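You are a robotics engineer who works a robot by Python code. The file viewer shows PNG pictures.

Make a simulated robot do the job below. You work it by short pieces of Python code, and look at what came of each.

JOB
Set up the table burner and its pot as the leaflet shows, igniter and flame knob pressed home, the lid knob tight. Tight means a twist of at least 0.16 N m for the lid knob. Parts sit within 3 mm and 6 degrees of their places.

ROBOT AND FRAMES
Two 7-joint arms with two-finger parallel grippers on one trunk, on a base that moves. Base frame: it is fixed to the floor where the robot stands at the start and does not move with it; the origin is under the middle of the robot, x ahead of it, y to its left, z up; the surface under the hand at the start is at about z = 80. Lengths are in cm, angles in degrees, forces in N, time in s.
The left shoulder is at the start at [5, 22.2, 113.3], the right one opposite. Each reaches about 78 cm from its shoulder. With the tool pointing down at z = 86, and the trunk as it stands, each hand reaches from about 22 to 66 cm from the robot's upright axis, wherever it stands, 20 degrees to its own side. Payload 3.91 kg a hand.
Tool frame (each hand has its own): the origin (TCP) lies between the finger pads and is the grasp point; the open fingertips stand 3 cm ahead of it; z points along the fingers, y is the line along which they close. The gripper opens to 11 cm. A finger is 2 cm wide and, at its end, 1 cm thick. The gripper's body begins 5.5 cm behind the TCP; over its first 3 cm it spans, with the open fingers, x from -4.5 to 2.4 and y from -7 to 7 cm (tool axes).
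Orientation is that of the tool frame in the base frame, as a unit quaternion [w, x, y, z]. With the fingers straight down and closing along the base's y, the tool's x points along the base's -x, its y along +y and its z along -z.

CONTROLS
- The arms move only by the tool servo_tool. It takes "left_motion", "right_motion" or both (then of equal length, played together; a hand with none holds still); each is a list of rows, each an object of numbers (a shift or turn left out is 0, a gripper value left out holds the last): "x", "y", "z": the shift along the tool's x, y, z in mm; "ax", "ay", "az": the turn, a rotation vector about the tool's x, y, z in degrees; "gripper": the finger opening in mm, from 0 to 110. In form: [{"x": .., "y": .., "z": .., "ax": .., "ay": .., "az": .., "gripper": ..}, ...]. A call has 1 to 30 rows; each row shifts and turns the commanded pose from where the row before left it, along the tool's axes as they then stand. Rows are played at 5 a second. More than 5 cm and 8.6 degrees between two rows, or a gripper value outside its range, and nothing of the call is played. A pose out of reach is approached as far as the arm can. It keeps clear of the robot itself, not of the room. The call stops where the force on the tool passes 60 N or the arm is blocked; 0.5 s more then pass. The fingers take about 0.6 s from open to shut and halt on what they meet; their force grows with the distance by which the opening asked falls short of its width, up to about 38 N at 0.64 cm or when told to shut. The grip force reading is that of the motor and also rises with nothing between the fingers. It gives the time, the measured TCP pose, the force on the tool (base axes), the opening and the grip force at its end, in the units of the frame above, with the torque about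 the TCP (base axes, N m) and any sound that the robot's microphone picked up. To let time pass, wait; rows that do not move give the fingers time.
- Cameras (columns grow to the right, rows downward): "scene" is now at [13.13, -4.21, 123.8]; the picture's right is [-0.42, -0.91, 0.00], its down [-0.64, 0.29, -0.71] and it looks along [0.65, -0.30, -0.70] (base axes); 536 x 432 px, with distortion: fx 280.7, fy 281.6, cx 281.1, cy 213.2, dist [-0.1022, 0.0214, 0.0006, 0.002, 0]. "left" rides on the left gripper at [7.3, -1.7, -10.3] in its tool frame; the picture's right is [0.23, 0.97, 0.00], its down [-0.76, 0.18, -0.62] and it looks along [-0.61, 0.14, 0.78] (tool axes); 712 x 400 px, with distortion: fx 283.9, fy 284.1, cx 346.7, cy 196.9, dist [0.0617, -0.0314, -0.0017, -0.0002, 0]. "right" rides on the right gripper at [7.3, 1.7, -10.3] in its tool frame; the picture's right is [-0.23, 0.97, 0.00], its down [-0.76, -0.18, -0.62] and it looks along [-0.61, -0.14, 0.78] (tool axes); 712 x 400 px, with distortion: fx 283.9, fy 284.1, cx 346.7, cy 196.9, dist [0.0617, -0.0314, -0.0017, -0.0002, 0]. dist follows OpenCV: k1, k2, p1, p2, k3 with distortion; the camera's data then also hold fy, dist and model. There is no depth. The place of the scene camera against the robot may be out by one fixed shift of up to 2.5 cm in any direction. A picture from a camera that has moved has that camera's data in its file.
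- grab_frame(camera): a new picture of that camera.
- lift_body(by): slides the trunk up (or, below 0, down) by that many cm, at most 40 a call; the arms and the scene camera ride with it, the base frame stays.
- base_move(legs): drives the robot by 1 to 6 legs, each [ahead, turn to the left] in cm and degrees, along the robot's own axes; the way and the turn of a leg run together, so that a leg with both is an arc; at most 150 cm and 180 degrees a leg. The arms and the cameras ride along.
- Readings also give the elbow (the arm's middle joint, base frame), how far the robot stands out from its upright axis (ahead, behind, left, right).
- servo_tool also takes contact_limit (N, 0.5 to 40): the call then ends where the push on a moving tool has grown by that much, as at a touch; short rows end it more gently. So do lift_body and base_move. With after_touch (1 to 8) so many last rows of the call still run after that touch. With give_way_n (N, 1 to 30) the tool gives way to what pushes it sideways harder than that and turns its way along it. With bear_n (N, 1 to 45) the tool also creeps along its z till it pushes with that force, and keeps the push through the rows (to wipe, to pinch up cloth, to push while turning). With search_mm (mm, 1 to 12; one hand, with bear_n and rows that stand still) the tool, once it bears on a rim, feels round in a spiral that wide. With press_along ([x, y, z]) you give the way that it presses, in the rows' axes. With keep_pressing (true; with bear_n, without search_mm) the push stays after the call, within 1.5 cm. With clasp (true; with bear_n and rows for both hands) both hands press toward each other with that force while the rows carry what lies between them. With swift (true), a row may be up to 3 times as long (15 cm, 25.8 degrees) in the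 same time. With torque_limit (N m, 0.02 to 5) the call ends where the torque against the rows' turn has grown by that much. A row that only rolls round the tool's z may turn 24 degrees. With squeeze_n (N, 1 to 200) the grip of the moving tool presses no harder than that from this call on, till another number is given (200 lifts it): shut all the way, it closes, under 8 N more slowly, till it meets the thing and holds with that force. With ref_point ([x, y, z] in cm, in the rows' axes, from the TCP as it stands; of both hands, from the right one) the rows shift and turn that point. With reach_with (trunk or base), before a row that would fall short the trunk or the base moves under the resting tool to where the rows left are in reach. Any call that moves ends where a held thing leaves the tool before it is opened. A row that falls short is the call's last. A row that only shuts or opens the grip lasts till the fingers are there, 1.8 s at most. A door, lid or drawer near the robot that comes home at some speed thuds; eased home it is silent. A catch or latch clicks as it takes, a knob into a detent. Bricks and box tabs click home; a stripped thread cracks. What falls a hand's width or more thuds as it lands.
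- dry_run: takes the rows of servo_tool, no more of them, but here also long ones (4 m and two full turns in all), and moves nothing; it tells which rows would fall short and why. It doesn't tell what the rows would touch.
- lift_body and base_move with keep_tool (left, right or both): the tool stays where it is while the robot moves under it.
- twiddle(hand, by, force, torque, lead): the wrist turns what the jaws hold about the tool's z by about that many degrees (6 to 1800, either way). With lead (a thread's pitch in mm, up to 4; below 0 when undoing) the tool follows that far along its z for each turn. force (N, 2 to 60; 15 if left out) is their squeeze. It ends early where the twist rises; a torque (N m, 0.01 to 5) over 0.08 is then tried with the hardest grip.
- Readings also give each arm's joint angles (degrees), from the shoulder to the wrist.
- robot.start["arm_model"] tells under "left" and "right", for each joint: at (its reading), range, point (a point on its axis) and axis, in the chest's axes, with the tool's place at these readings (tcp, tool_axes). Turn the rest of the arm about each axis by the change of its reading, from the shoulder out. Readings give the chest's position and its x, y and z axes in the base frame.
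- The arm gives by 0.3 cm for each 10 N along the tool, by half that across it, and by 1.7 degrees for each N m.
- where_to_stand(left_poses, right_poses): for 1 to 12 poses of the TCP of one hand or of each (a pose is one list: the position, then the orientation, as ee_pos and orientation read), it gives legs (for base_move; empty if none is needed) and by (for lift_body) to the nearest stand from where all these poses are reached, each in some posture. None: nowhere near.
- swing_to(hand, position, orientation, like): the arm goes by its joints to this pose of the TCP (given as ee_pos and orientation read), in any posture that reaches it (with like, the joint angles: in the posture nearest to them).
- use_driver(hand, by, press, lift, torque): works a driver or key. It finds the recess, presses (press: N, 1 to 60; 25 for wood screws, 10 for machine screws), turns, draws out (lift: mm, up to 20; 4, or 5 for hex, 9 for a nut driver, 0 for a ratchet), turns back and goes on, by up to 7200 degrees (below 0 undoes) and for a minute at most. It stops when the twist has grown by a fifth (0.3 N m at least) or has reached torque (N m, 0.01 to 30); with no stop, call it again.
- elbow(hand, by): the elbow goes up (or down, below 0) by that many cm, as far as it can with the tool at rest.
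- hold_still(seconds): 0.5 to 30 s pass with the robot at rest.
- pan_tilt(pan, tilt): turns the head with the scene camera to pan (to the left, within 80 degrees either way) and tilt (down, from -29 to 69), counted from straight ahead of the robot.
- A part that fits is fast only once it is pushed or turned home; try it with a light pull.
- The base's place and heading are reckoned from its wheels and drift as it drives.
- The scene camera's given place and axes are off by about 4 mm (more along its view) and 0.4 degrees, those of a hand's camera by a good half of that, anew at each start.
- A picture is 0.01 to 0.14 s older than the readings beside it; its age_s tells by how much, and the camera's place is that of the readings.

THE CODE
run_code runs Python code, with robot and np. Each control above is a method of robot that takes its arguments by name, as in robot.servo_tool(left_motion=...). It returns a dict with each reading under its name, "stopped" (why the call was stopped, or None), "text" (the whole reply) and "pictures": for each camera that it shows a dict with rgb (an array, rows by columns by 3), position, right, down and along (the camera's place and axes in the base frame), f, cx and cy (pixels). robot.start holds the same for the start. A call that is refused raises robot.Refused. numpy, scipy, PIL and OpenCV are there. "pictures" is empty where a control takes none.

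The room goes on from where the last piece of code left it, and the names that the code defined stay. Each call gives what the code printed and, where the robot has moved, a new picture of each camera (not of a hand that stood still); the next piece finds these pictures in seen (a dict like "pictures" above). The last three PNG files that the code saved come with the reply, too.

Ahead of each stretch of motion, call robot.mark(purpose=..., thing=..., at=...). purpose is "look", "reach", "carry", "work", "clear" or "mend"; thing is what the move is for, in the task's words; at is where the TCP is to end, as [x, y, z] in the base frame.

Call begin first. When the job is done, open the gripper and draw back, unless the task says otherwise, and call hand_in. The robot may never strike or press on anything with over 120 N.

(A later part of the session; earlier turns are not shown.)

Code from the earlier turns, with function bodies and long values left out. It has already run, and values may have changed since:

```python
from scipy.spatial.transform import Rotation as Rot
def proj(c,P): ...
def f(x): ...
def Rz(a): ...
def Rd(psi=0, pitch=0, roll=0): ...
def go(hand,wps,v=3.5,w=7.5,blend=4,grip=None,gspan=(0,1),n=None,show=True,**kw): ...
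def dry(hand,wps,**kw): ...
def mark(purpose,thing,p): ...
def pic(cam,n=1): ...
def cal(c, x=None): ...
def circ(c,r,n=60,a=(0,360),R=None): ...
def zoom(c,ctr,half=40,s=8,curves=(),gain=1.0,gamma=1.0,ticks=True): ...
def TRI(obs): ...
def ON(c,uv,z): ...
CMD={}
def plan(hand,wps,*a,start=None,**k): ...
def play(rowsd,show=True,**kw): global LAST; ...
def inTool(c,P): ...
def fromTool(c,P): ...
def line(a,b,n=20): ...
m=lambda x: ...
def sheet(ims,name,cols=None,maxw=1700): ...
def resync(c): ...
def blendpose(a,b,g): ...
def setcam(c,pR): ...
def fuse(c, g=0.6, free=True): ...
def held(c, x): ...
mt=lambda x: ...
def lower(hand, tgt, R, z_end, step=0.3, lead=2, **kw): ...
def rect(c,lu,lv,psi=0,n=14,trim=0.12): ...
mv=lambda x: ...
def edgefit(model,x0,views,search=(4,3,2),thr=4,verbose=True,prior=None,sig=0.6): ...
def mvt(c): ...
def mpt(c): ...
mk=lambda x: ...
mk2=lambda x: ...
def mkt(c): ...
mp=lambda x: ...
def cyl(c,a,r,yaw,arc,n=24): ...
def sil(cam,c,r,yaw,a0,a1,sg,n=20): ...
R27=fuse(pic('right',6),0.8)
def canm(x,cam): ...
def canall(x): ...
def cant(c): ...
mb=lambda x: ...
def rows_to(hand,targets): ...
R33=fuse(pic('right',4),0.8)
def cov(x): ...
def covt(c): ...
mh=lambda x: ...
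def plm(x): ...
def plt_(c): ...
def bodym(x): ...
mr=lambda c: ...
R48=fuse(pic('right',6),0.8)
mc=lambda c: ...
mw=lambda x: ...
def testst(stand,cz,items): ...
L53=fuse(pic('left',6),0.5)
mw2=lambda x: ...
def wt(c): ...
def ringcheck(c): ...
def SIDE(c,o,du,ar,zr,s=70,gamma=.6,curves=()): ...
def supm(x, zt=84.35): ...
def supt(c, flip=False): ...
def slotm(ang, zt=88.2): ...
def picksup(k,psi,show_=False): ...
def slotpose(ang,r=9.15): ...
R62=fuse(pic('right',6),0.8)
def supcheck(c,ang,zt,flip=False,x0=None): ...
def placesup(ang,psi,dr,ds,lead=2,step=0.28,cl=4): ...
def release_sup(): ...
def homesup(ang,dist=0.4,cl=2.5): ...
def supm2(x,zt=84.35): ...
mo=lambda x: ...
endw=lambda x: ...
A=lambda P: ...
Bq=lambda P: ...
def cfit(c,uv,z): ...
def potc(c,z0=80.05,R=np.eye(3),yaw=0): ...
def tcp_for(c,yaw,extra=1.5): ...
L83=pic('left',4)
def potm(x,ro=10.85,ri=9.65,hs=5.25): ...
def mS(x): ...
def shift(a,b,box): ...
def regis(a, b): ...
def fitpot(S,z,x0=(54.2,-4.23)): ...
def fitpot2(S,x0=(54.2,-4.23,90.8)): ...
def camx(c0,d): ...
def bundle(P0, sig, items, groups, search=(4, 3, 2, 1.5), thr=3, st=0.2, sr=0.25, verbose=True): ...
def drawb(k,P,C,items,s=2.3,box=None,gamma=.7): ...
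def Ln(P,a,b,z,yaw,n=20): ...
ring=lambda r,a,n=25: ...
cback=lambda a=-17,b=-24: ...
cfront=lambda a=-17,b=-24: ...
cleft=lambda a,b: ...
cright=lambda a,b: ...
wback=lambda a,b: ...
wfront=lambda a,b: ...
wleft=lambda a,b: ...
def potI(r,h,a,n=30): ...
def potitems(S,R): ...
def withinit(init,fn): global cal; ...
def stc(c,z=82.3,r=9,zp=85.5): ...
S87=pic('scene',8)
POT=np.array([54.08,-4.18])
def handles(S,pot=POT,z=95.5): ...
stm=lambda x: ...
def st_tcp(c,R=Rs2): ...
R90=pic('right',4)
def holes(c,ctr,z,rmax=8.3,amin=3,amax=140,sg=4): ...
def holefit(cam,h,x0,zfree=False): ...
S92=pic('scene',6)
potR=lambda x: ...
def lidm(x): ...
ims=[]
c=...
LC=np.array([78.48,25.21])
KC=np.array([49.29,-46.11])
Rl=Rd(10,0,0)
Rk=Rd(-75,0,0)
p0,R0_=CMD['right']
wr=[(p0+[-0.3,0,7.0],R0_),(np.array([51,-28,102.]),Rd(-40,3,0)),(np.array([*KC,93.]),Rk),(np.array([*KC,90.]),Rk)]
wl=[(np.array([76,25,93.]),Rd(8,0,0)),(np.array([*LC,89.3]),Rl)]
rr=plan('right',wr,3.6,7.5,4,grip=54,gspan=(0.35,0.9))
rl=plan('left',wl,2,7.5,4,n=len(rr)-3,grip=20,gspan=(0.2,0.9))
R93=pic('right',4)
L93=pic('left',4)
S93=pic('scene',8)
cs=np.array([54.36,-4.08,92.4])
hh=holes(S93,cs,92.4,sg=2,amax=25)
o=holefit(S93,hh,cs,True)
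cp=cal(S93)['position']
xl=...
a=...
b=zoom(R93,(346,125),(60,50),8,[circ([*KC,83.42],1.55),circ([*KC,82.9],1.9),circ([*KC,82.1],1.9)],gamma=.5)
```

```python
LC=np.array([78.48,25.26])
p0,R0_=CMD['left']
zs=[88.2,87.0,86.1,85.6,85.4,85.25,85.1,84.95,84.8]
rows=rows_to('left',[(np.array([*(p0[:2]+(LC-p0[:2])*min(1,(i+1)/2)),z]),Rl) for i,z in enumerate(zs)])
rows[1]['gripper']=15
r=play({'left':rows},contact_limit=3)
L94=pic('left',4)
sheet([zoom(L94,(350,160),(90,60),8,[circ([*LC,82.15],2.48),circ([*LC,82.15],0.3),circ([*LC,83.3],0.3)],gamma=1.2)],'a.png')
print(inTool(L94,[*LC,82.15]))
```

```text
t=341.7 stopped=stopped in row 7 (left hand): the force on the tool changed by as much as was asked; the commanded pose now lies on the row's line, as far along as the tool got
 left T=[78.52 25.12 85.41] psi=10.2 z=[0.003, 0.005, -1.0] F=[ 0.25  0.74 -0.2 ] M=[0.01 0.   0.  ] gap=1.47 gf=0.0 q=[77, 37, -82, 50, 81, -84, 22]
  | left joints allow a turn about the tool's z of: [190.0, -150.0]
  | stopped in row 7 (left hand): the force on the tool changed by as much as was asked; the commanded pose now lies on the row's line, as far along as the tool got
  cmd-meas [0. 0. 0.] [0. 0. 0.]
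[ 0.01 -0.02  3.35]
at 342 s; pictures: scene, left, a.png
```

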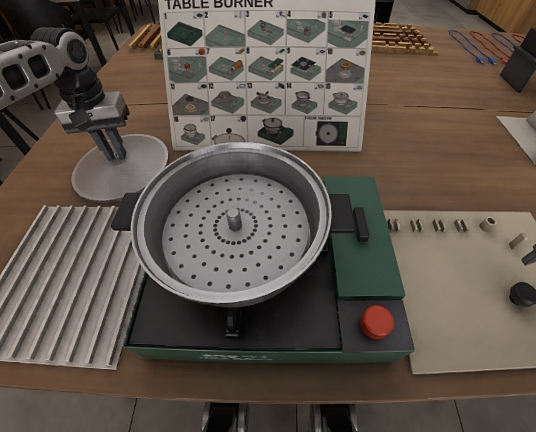

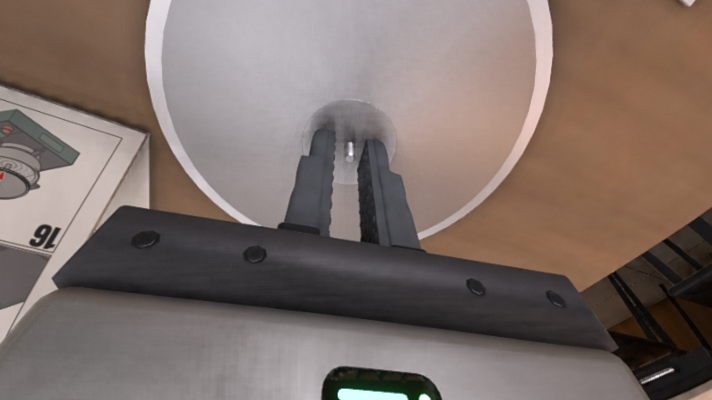

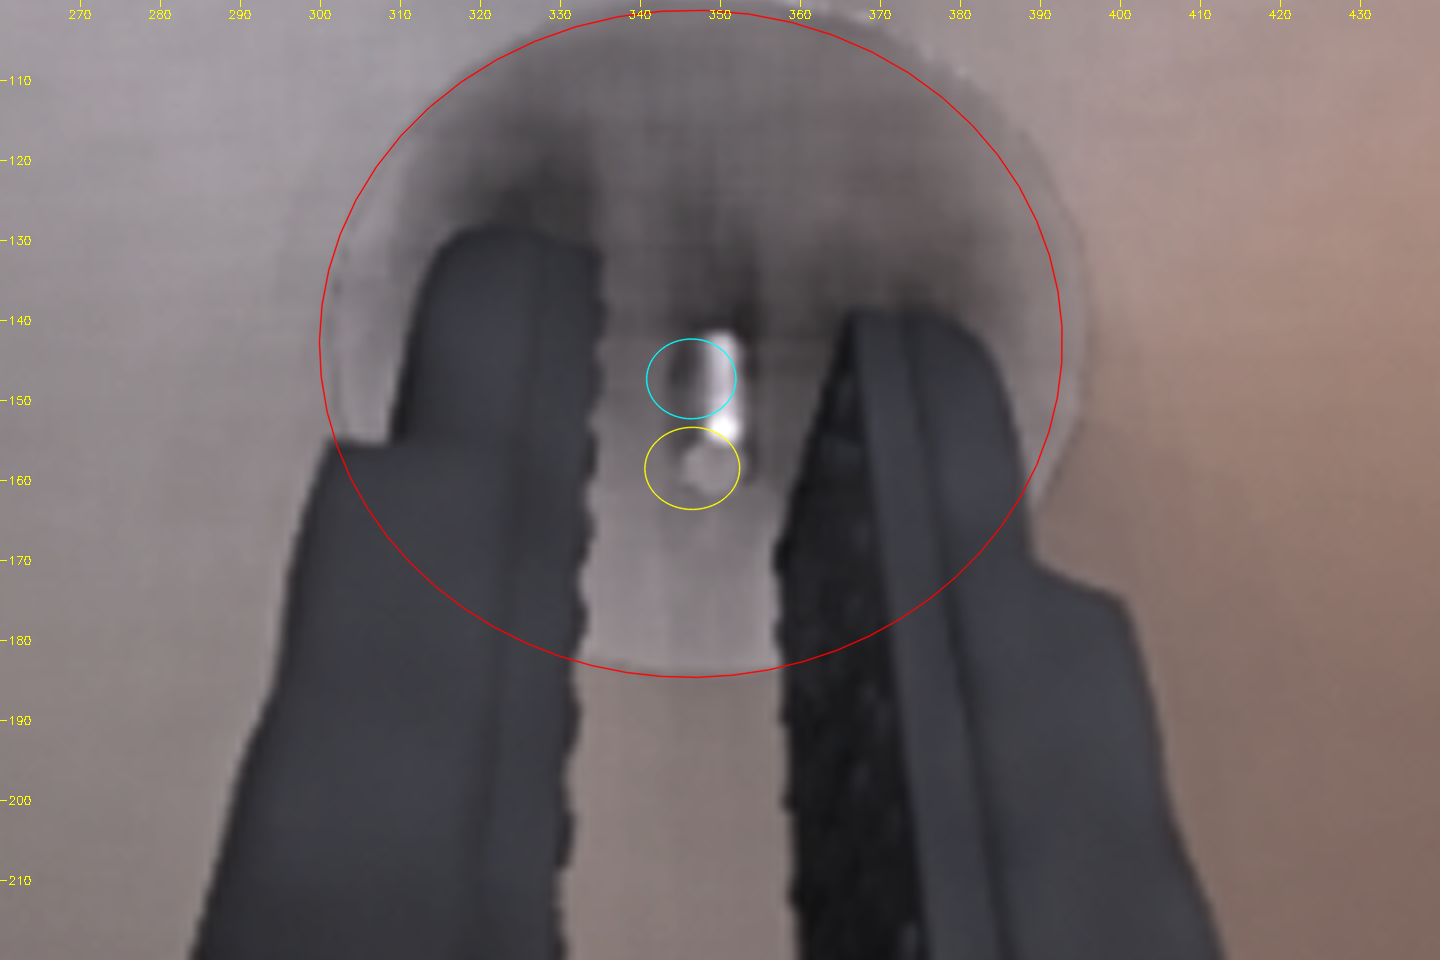

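```python
r=play({'left':[{'y':1.2,'z':0.7,'gripper':8},{'gripper':0},{'x':0}]},squeeze_n=200)
L95=pic('left',4);fuse(L95,free=False)
lidE=lambda c,z,r:[circ([c[0],c[1],z],r,30,(45,118)),circ([c[0],c[1],z],r,30,(-100,-25))]
xl=edgefit(lambda x:lidE(x,80.7,x[2]),np.array([*LC,10.45]),[(L95,None)],search=(4,3,2))
ldT=inTool(L95,[*xl[:2],80.7]);print(ldT)
mark('carry','lid',[*POT,101.2])
p0,R0_=CMD['left']
r=go('left',[(p0+[-0.4,0,3.0],None)],v=0.8)
L96=pic('left',4);S96=pic('scene',4);fuse(L96)
cl=fromTool(L96,ldT)
def lidtilt(x):
    R=Rot.from_rotvec(np.radians([x[0],x[1],0])).as_matrix();o=cl+[0,0,2.2]+R@[0,0,-2.2]+[0,0,x[2]]
    return [circ(o,xl[2],30,(45,118),R=R),circ(o,xl[2],30,(-100,-25),R=R)]
xt=edgefit(lidtilt,np.zeros(3),[(L96,None)],search=(5,3,2))
sheet([zoom(L96,(356,130),(356,130),2.35,[circ(cl,xl[2],90)],gamma=1)],'a.png')
```

```text
t=342.5 stopped=None
 left T=[78.5  25.35 85.37] psi=10.2 z=[0.003, 0.005, -1.0] F=[ 0.61 -0.73  0.4 ] M=[-0.   -0.02  0.07] gap=0.46 gf=38.3 q=[77, 38, -82, 51, 81, -84, 22]
  | left joints allow a turn about the tool's z of: [190.0, -150.0]
  cmd-meas [-0.01 -0.11 -0.03] [0. 0. 0.]
[78.408, 25.362, 10.399] [(30, 0.08), (30, 0.12)]
[ 0.13 -0.01  4.72]
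t=343.9 stopped=None
 left T=[78.16 25.47 88.27] psi=10.2 z=[0.003, 0.005, -1.0] F=[ 0.39 -0.17 -2.3 ] M=[-0.03 -0.03  0.02] gap=0.47 gf=37.9 q=[79, 40, -80, 55, 81, -87, 24]
  | left joints allow a turn about the tool's z of: [190.0, -150.0]
  cmd-meas [-0.06 -0.23  0.07] [0. 0. 0.]
[0.066, 0.011, -0.003] [(30, 0.08), (30, 0.09)]
at 344 s; pictures: scene, left, a.png
```

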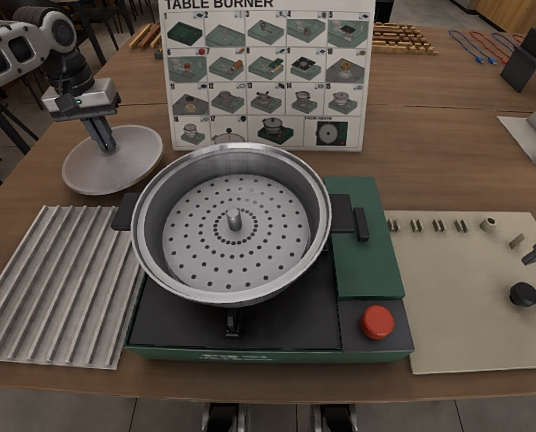

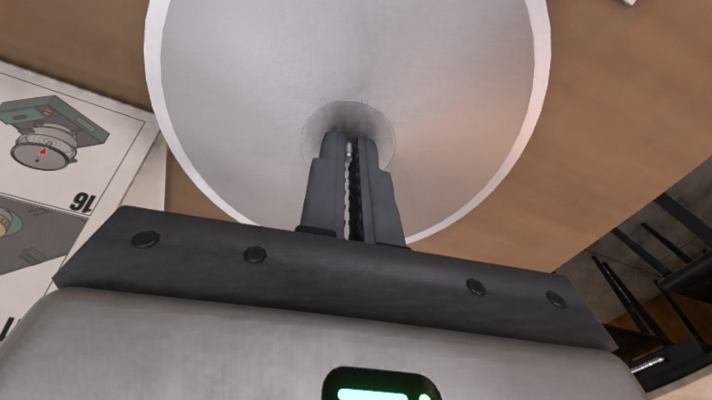

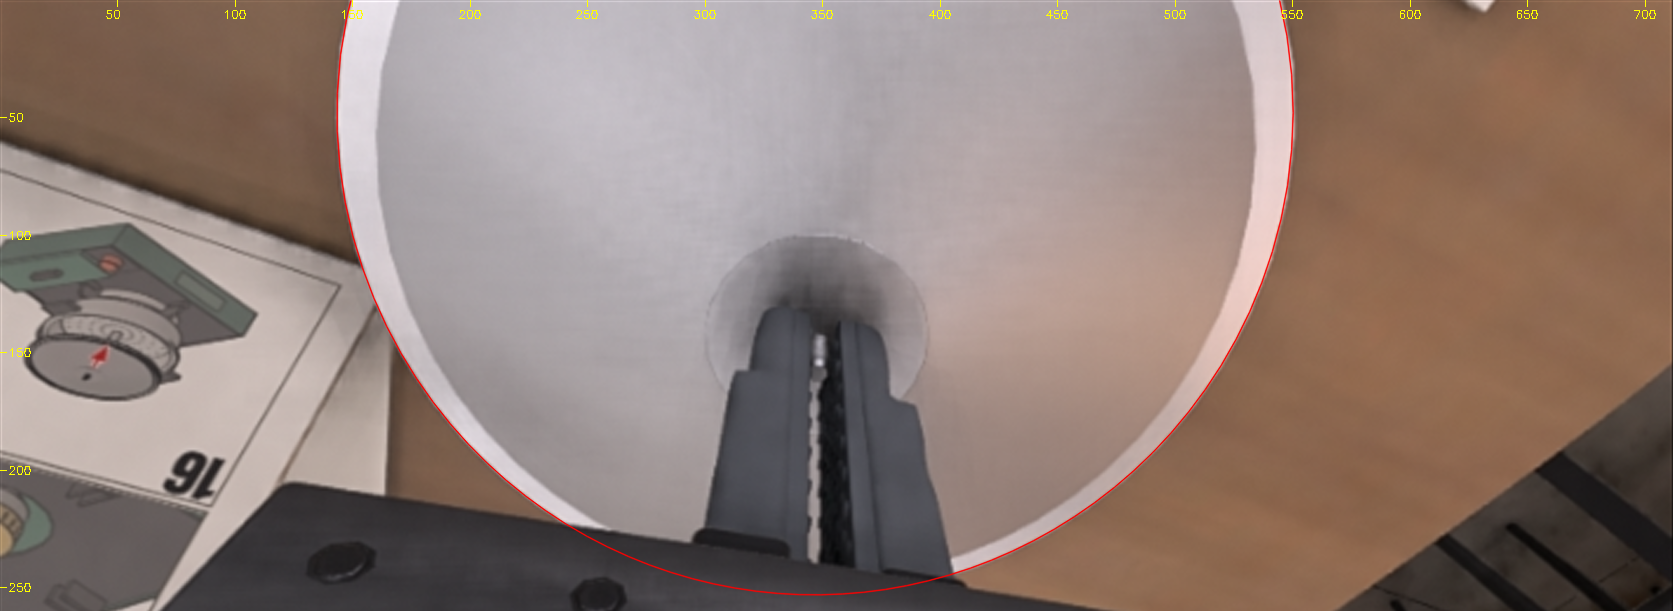

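```python
POT=np.array([54.06,-4.18])
Rl2=Rz(-20)@CMD['left'][1]
def ld_tcp(c,R=Rl2): return np.array(c,float)-R@ldT
w=[(np.array([74,23,98.]),Rz(-5)@CMD['left'][1]),(np.array([65,11,104.3]),Rz(-13)@CMD['left'][1]),(ld_tcp([*POT,99.0]),Rl2),(ld_tcp([*POT,97.6]),Rl2)]
dry('left',w+[(ld_tcp([*POT,96.3]),Rl2)])
r=go('left',w,v=2.6,w=6,blend=4)
L97=pic('left',4);S97=pic('scene',8);fuse(L97)
cl=fromTool(L97,ldT);print(cl)
xt=edgefit(lidtilt,np.zeros(3),[(L97,None)],search=(3,2))
def hl(c,yaw=0.2,z=95.75): 
    return [rect([*(np.array(c)+(Rz(yaw)@[0,s*12.3,0])[:2]),z],5,2.8,yaw,trim=0) for s in (1,-1)]
cv=[circ(cl,xl[2],90),circ([*POT,96.66],10.89,90)]+[np.vstack(h) for h in hl(POT)]
sheet([zoom(L97,(356,130),(356,130),2.35,cv,gamma=.8)],'a.png')
sheet([zoom(S97,(235,215),(135,100),6,cv,gamma=.7)],'b.png')
```

```text
16 every row is in reach
t=348.4 stopped=None
 left T=[ 54.14  -4.08 102.42] psi=-9.8 z=[-0.001, 0.006, -1.0] F=[-0.6  -0.12 -2.5 ] M=[0.03 0.   0.02] gap=0.47 gf=38.2 q=[98, 27, -82, 118, 102, -97, 82]
  | left joints allow a turn about the tool's z of: [250.0, -90.0]
  cmd-meas [ 0.03 -0.13 -0.1 ] [-0.12 -0.28 -0.04]
[54.02 -4.1  97.72]
[0.215, 0.213, 0.006] [(30, 0.14), (23, 0.09)]
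at 348 s; pictures: scene, left, a.png, b.png
```

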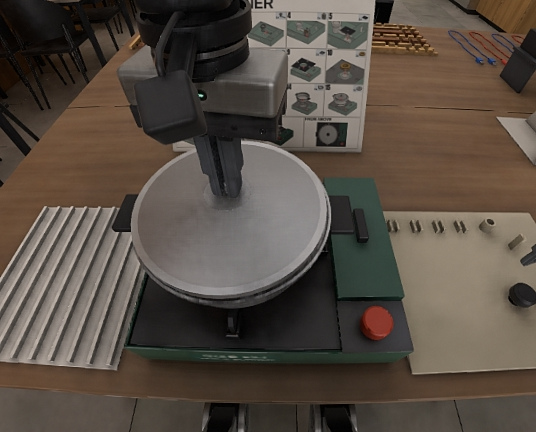

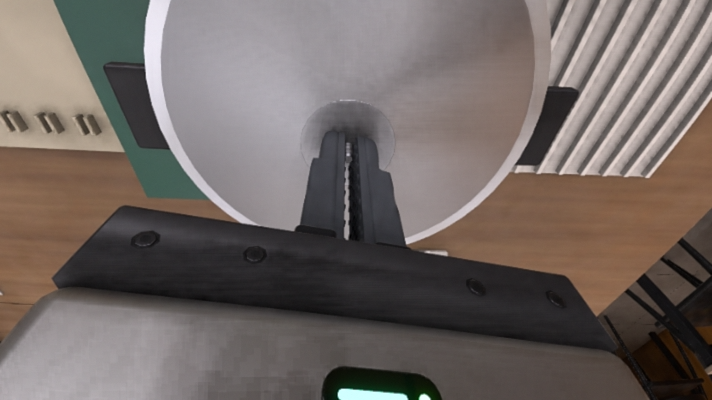

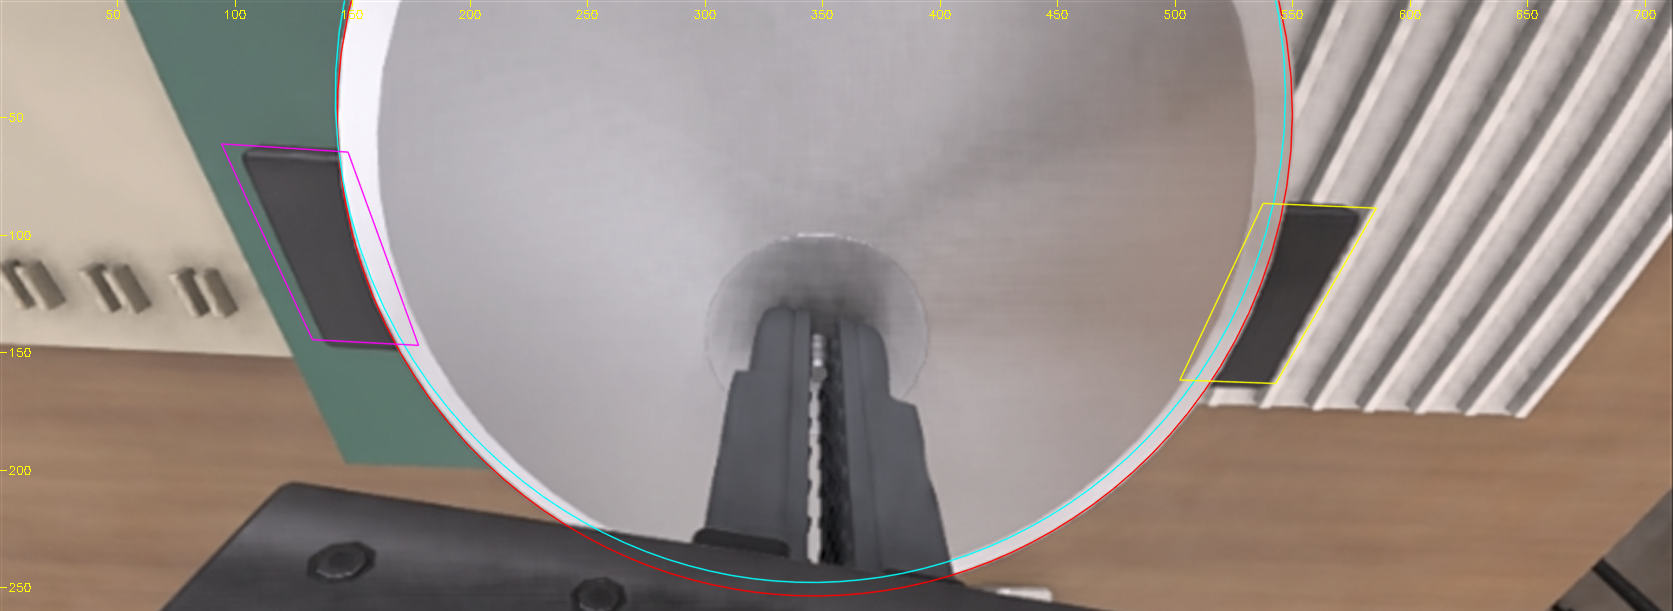

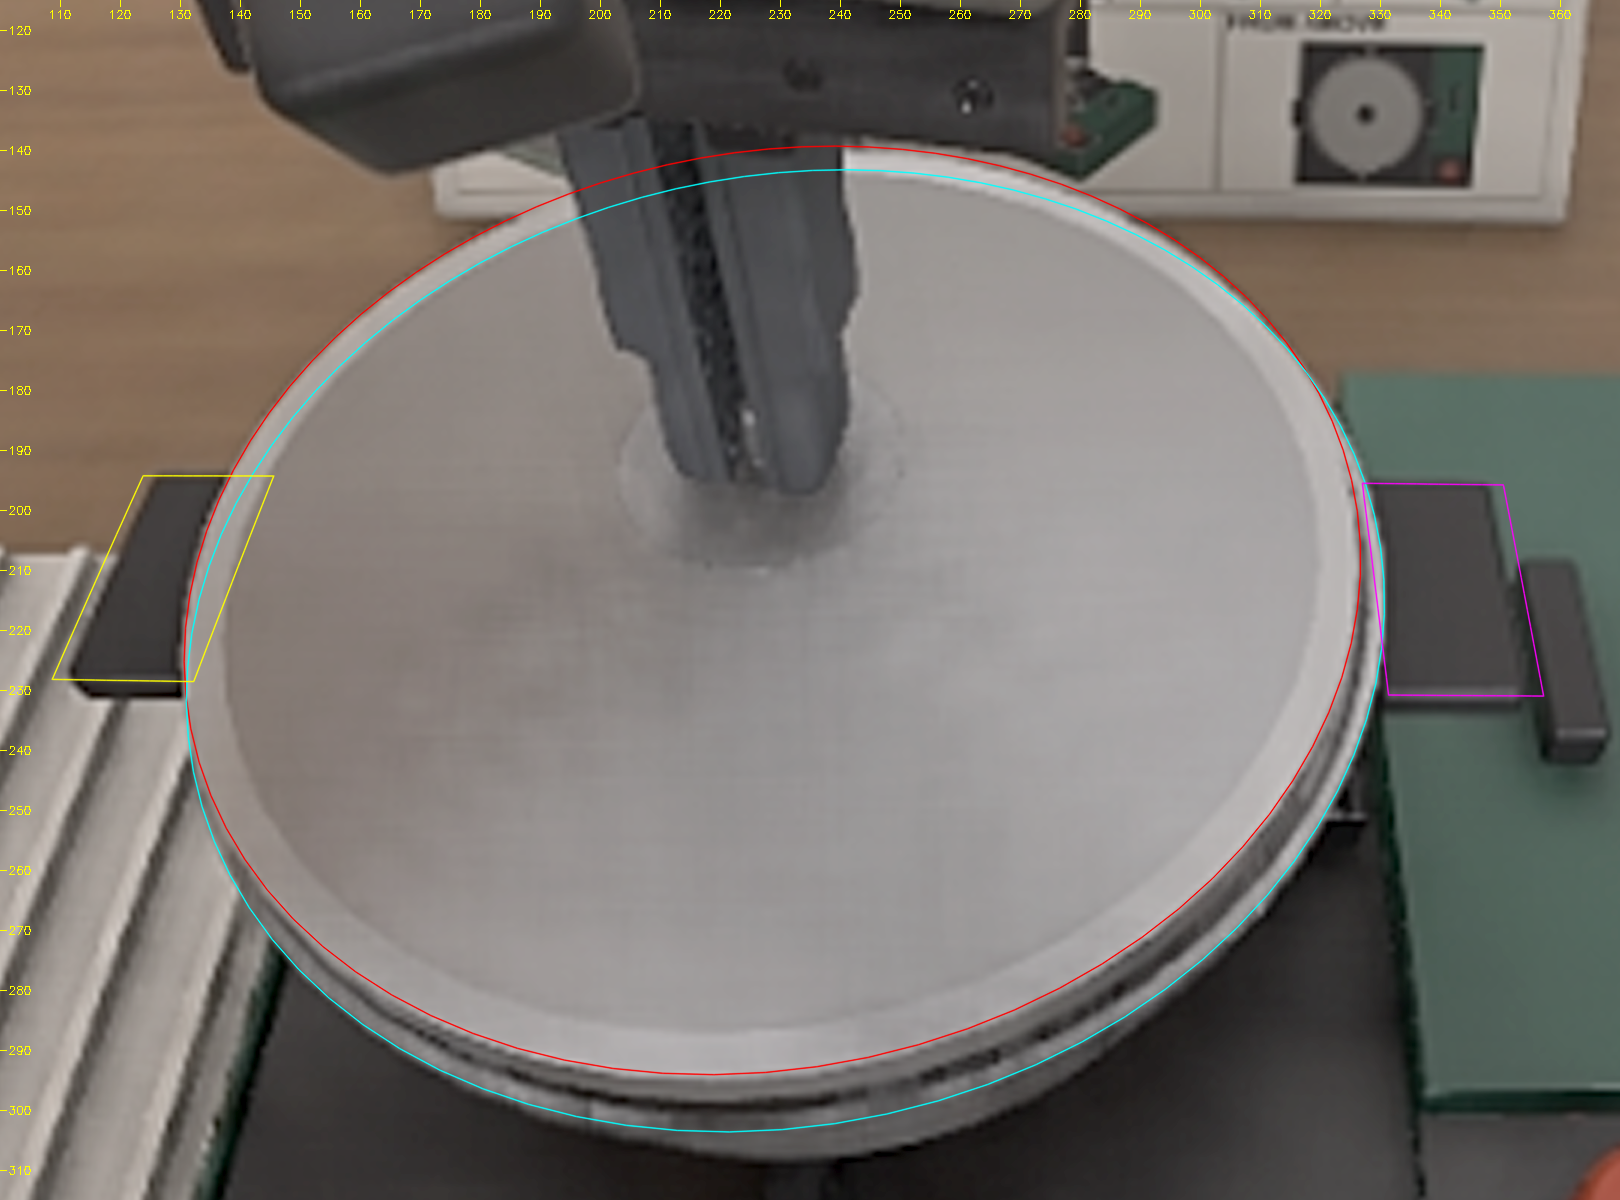

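```python
def lidS(x,z):
    R=Rot.from_rotvec(np.radians([x[3],x[4],0])).as_matrix()
    return [circ([x[0],x[1],z],x[2],60,(30,130),R=R),circ([x[0],x[1],z],x[2],60,(130,260),R=R),circ([x[0],x[1],z],x[2],40,(260,350),R=R)]
for z in (97.6,97.72,97.85): edgefit(lambda x:lidS(x,z),np.array([53.95,-4.1,10.38,0,0]),[(S97,None)],search=(2,1.5,1))
xp2=edgefit(lambda x:[circ([x[0],x[1],96.66],10.891,60,(120,270))],np.array([*POT]),[(S97,None)],search=(2,1.5))
def hm(x):
    R=Rz(x[2]);o=np.array([x[0],x[1],x[3]]);L=lambda a,b:line([*a,0],[*b,0],12)@R.T+o
    return [L((x[4],11.9),(x[4],13.0)),L((x[4],-11.9),(x[4],-13.0)),L((-1.8,x[5]),(1.8,x[5])),L((-1.8,-x[5]),(1.8,-x[5]))]
for cam in (S97,L97,S93):
    edgefit(lambda x:hm([x[0],x[1],x[2],95.75,2.5,x[3]]),np.array([54.06,-4.1,0.2,13.35]),[(cam,None)],search=(4,2,1.5))
print(cl)
```

```text
[54.007, -4.059, 10.43, 0.216, 0.19] [(58, 0.1), (60, 0.12), (38, 0.25)]
[53.907, -4.088, 10.375, 0.216, 0.189] [(58, 0.1), (60, 0.12), (38, 0.25)]
[53.798, -4.12, 10.316, 0.216, 0.189] [(58, 0.1), (60, 0.12), (38, 0.25)]
[54.042, -4.193] [(58, 0.19)]
[54.133, -4.17, 0.201, 13.461] [(12, 0.04), (12, 0.05), (12, 0.08), (12, 0.13)]
[54.27, -4.103, 0.223, 13.497] [(12, 0.06), (12, 0.1), (12, 0.08), (12, 0.08)]
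[54.161, -4.169, 0.25, 13.462] [(12, 0.1), (12, 0.02), (12, 0.15), (12, 0.15)]
[54.02 -4.1  97.72]
at 348 s; pictures: none, as the robot has not moved
```

```python
p0,R0_=CMD['left']
r=lower('left',p0[:2]+[0.11,-0.06],None,p0[2]-1.65,step=0.17,lead=2,contact_limit=3.5)
L98=pic('left',4);S98=pic('scene',8);fuse(L98,free=False)
cl=fromTool(L98,ldT);print(cl)
edgefit(lambda x:lidS([x[0],x[1],10.40,x[3],x[4]],x[2]),np.array([54.06,-4.15,cl[2],0,0]),[(S98,None)],search=(2,1.5,1))
edgefit(lambda x:hm([x[0],x[1],x[2],95.75,2.5,x[3]]),np.array([54.13,-4.17,0.2,13.46]),[(S98,None)],search=(3,2,1.5))
sheet([zoom(L98,(356,130),(356,130),2.35,gamma=1)],'a.png')
sheet([zoom(S98,(235,215),(135,100),6,gamma=1)],'b.png')
```

```text
t=350.8 stopped=stopped in row 10 (left hand): the force on the tool changed by as much as was asked; the commanded pose now lies on the row's line, as far along as the tool got
 left T=[ 54.38  -4.11 101.47] psi=-9.8 z=[-0.001, 0.006, -1.0] F=[-0.06 -0.13 -2.2 ] M=[0.04 0.01 0.02] gap=0.47 gf=37.7 q=[97, 27, -83, 118, 101, -96, 82]
  | left joints allow a turn about the tool's z of: [250.0, -90.0]
  | stopped in row 10 (left hand): the force on the tool changed by as much as was asked; the commanded pose now lies on the row's line, as far along as the tool got
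  cmd-meas [0. 0. 0.] [0. 0. 0.]
[54.25 -4.08 96.73]
[54.208, -4.136, 96.63, 0.038, 0.528] [(60, 0.12), (60, 0.15), (40, 0.08)]
[54.149, -4.168, 0.164, 13.461] [(12, 0.02), (12, 0.08), (12, 0.07), (12, 0.19)]
at 351 s; pictures: scene, left, a.png, b.png
```

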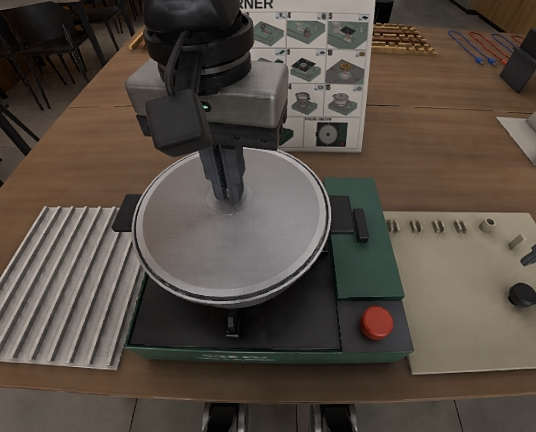

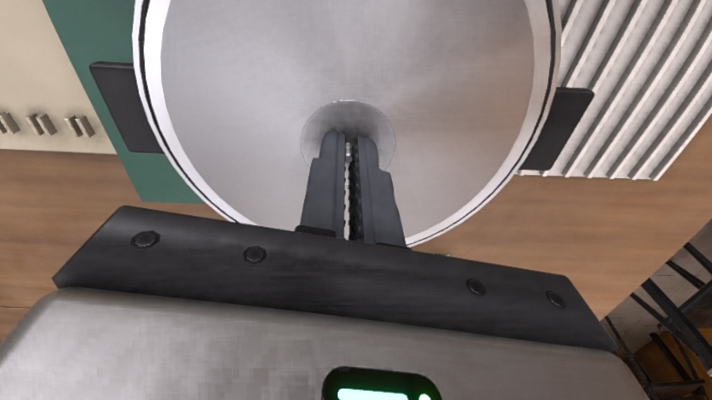

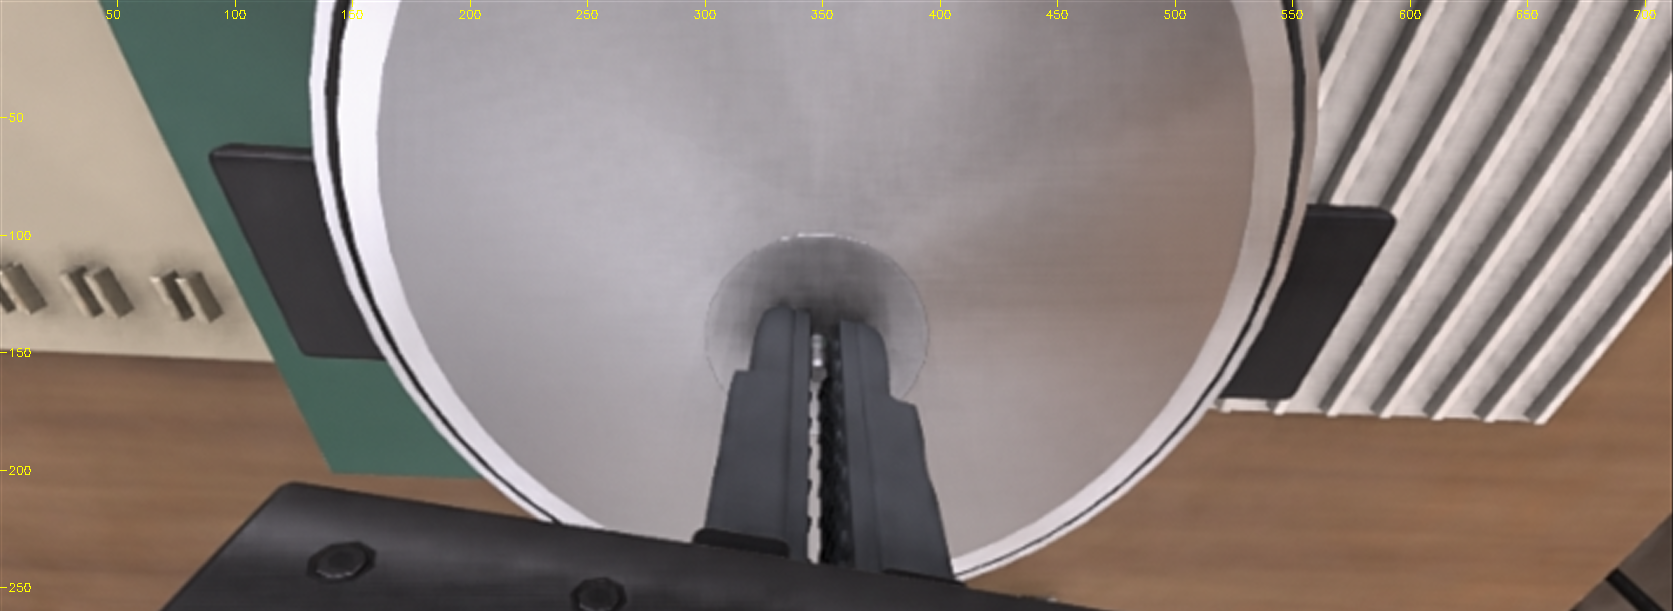

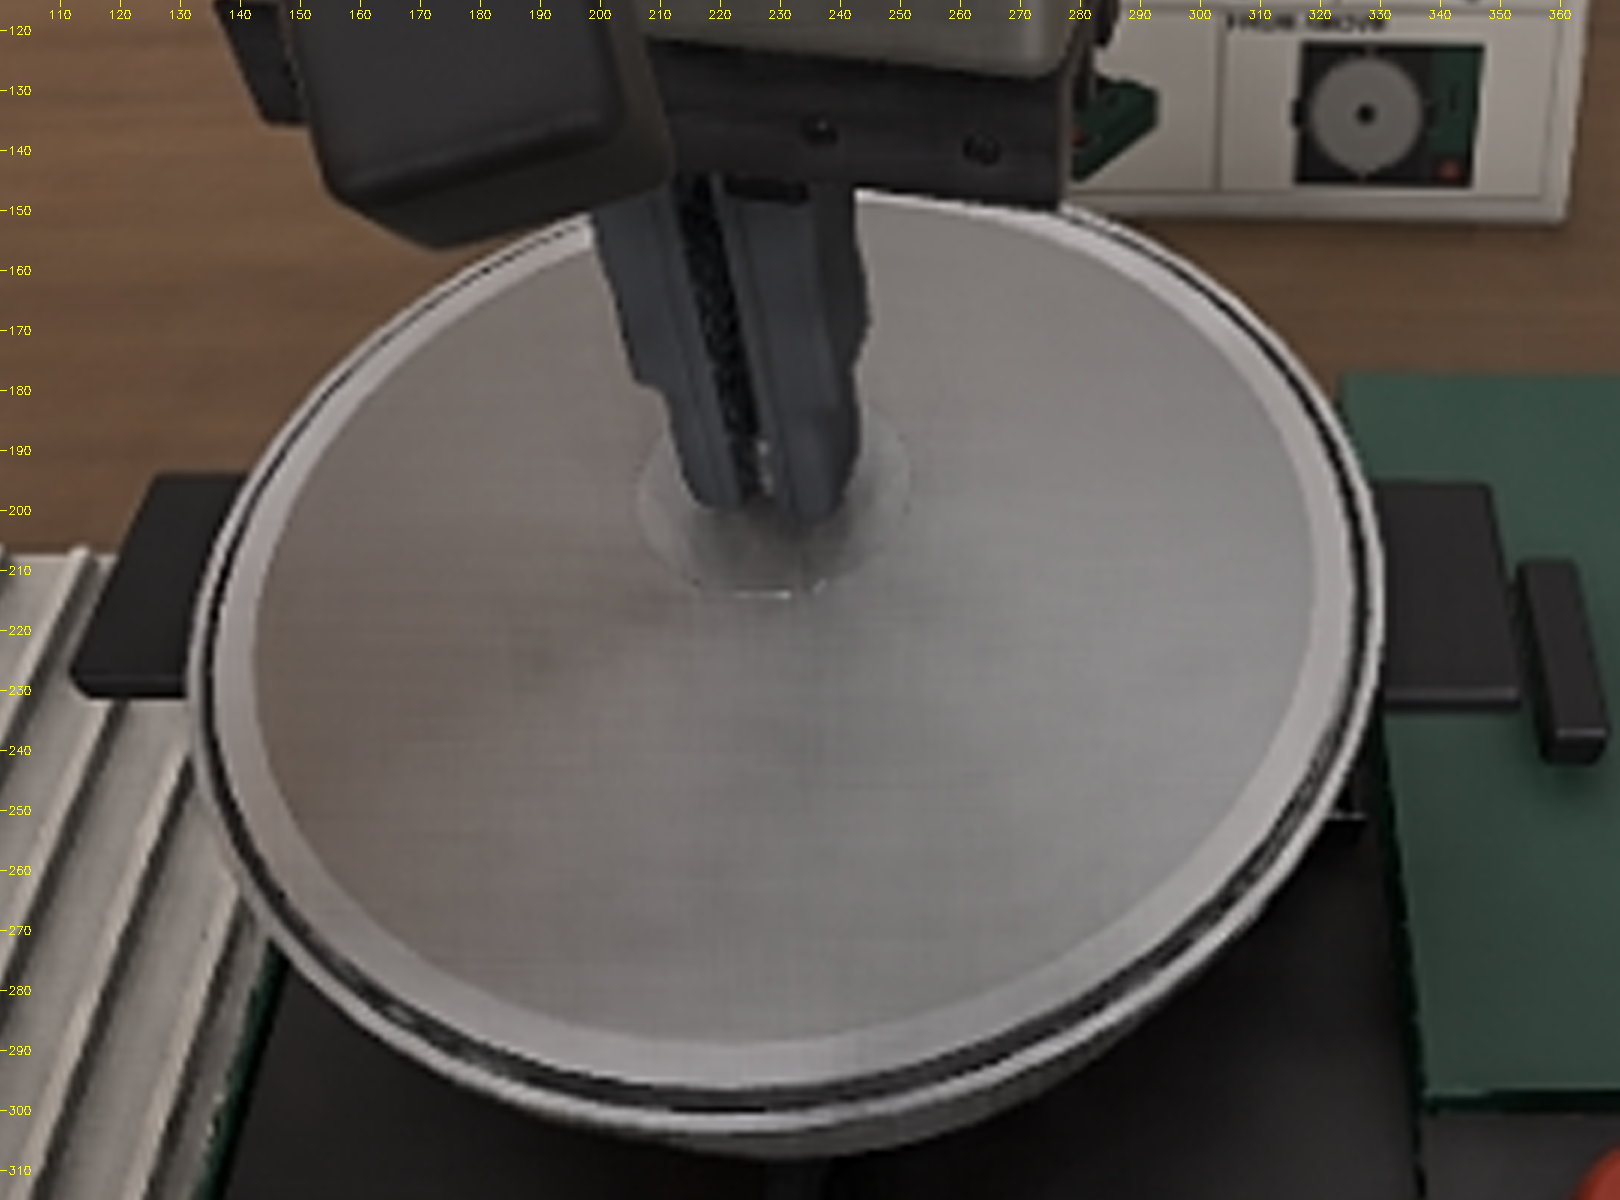

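```python
p0,R0_=CMD['left']
rows=rows_to('left',[(p0+[-0.1,-0.02,-0.12],R0_),(p0+[-0.1,-0.02,-0.25],R0_),(p0+[-0.1,-0.02,-0.36],R0_)])
r=play({'left':rows+[{'x':0}]*2})
L99=pic('left',4);S99=pic('scene',8)
def fitlid(S,z=96.35): return edgefit(lambda x:lidS([x[0],x[1],10.40,x[3],x[4]],x[2]),np.array([54.06,-4.15,z,0,0]),[(S,None)],search=(2,1.5,1))
def fith(S): return edgefit(lambda x:hm([x[0],x[1],x[2],95.75,2.5,x[3]]),np.array([54.13,-4.17,0.2,13.46]),[(S,None)],search=(3,2,1.5))
fitlid(S99);fith(S99)
sheet([zoom(L99,(356,130),(356,130),2.35,gamma=1)],'a.png')
```

```text
t=351.9 stopped=None
 left T=[ 54.28  -4.27 101.42] psi=-9.8 z=[0.002, 0.004, -1.0] F=[2.15 1.37 7.5 ] M=[0.05 0.05 0.  ] gap=0.47 gf=38.2 q=[97, 27, -83, 118, 100, -96, 82]
  | left joints allow a turn about the tool's z of: [250.0, -90.0]
  cmd-meas [-0.    0.14 -0.31] [0.1  0.13 0.  ]
[53.914, -4.145, 96.588, -0.138, -1.314] [(60, 0.2), (59, 0.44), (36, 0.19)]
[54.123, -4.172, 0.171, 13.455] [(12, 0.02), (12, 0.05), (12, 0.11), (12, 0.14)]
at 352 s; pictures: scene, a.png
```

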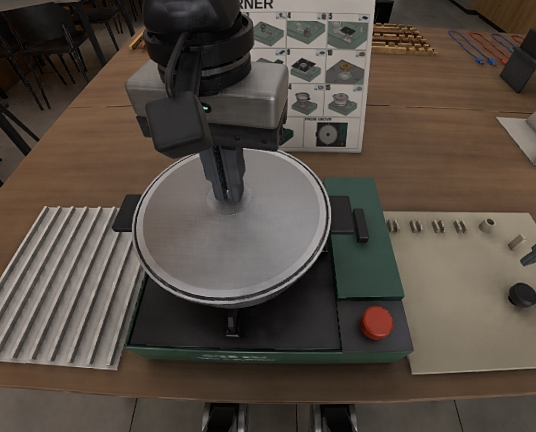

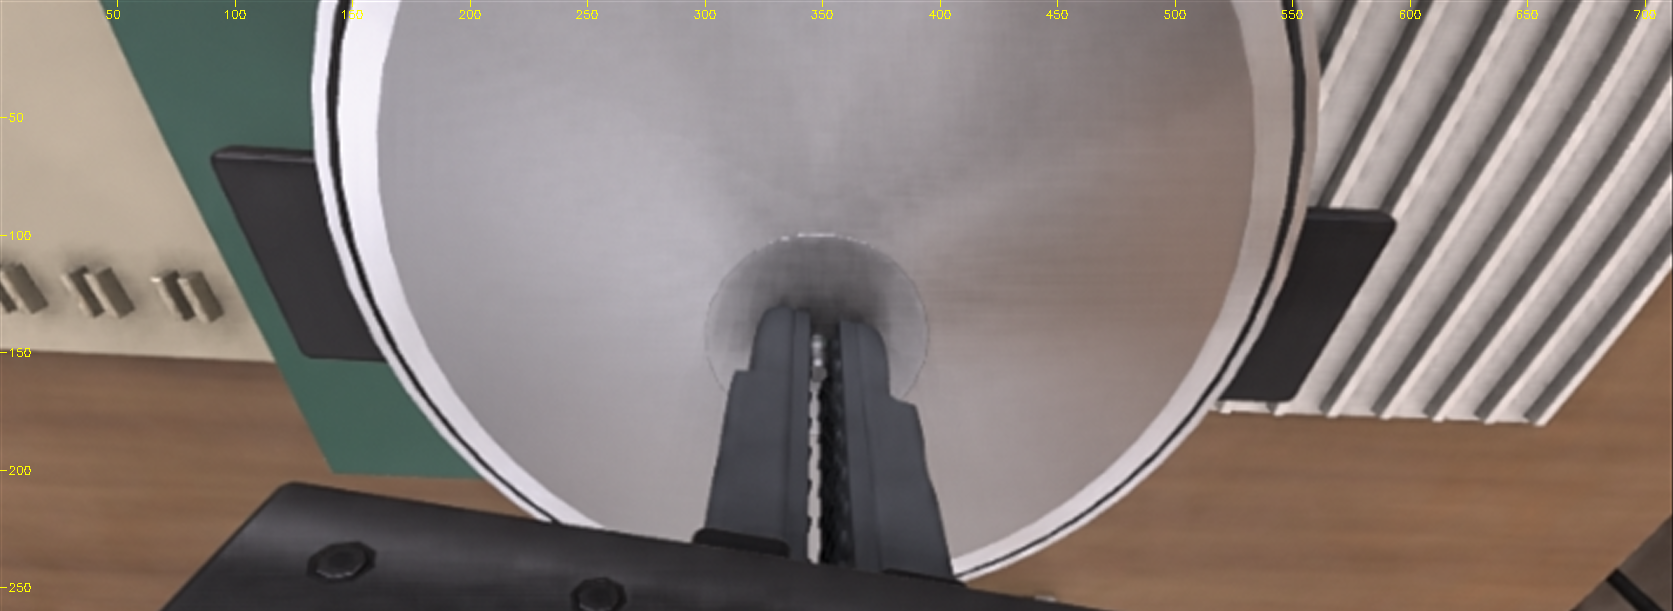

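```python
K0=dict(kx=49.29,ky=-46.2,zt=83.42,rt=1.38,z1=82.95,r1=1.78,z2=82.1)
top=lambda a:(lambda P:circ([P['kx'],P['ky'],P['zt']],P['rt'],24,a))
sh=lambda a:(lambda P:circ([P['kx'],P['ky'],P['z1']],P['r1'],24,a))
lo=lambda a:(lambda P:circ([P['kx'],P['ky'],P['z2']],P['r1'],16,a))
print([np.degrees(np.arctan2(*(cal(c)['position'][:2]-KC)[::-1])) for c in (R93,R33,R48,S93,R27)])
cvs=lambda P:[circ([P['kx'],P['ky'],P['zt']],P['rt']),circ([P['kx'],P['ky'],P['z1']],P['r1']),circ([P['kx'],P['ky'],P['z2']],P['r1']),circ([P['kx'],P['ky'],80.75],1.2)]
kit=[('R93',top((0,360))),('R93',sh((-190,20))),('R93',lo((40,130))),('R48',top((-100,80))),('R48',sh((-100,80))),('R33',top((0,360))),('R33',sh((-160,40))),('R33',lo((100,160))),('S93',top((60,200))),('S93',lo((80,140)))]
Pk,Ck,Dk=bundle(K0,{},kit,{'R93':'a','R48':'b','R33':'c','S93':'S'},search=(2.5,2,1.5),thr=1.5,st=0.1,sr=0.15)
ims=[]
for k in ('R93','R48','R33','S93'):
    uv=proj(Ck[k],np.array([Pk['kx'],Pk['ky'],82.6]));d=np.linalg.norm(Ck[k]['position']-[*KC,82.6]);h=int(284*3.2/d*1.2)
    ims.append(drawb(k,Pk,Ck,kit,400/h,(int(uv[0]-h),int(uv[1]-h),int(uv[0]+h),int(uv[1]+h)),gamma=.5))
sheet(ims,'a.png',2)
```

```text
[np.float64(91.02034201148537), np.float64(131.14539179129696), np.float64(122.14834665439058), np.float64(111.79697937745131), np.float64(-41.58452363231688)]
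{'kx': 49.214, 'ky': -46.169, 'zt': 83.658, 'rt': 1.422, 'z1': 82.831, 'r1': 1.791, 'z2': 81.859}
S [-0.   -0.06  0.02 -0.26 -0.02 -0.04]
a [-0.05  0.08  0.04  0.17  0.05 -0.01]
b [ 0.12 -0.04 -0.62 -0.11 -0.04  0.01]
c [-0.03  0.03  0.05  0.02  0.09 -0.  ]
[('R93', 19, 0.47), ('R93', 24, 0.13), ('R93', 16, 0.12), ('R48', 15, 0.28), ('R48', 13, 0.58), ('R33', 19, 0.4), ('R33', 24, 0.14), ('R33', 16, 0.1), ('S93', 18, 0.1), ('S93', 16, 0.3)]
at 352 s; pictures: a.png
```

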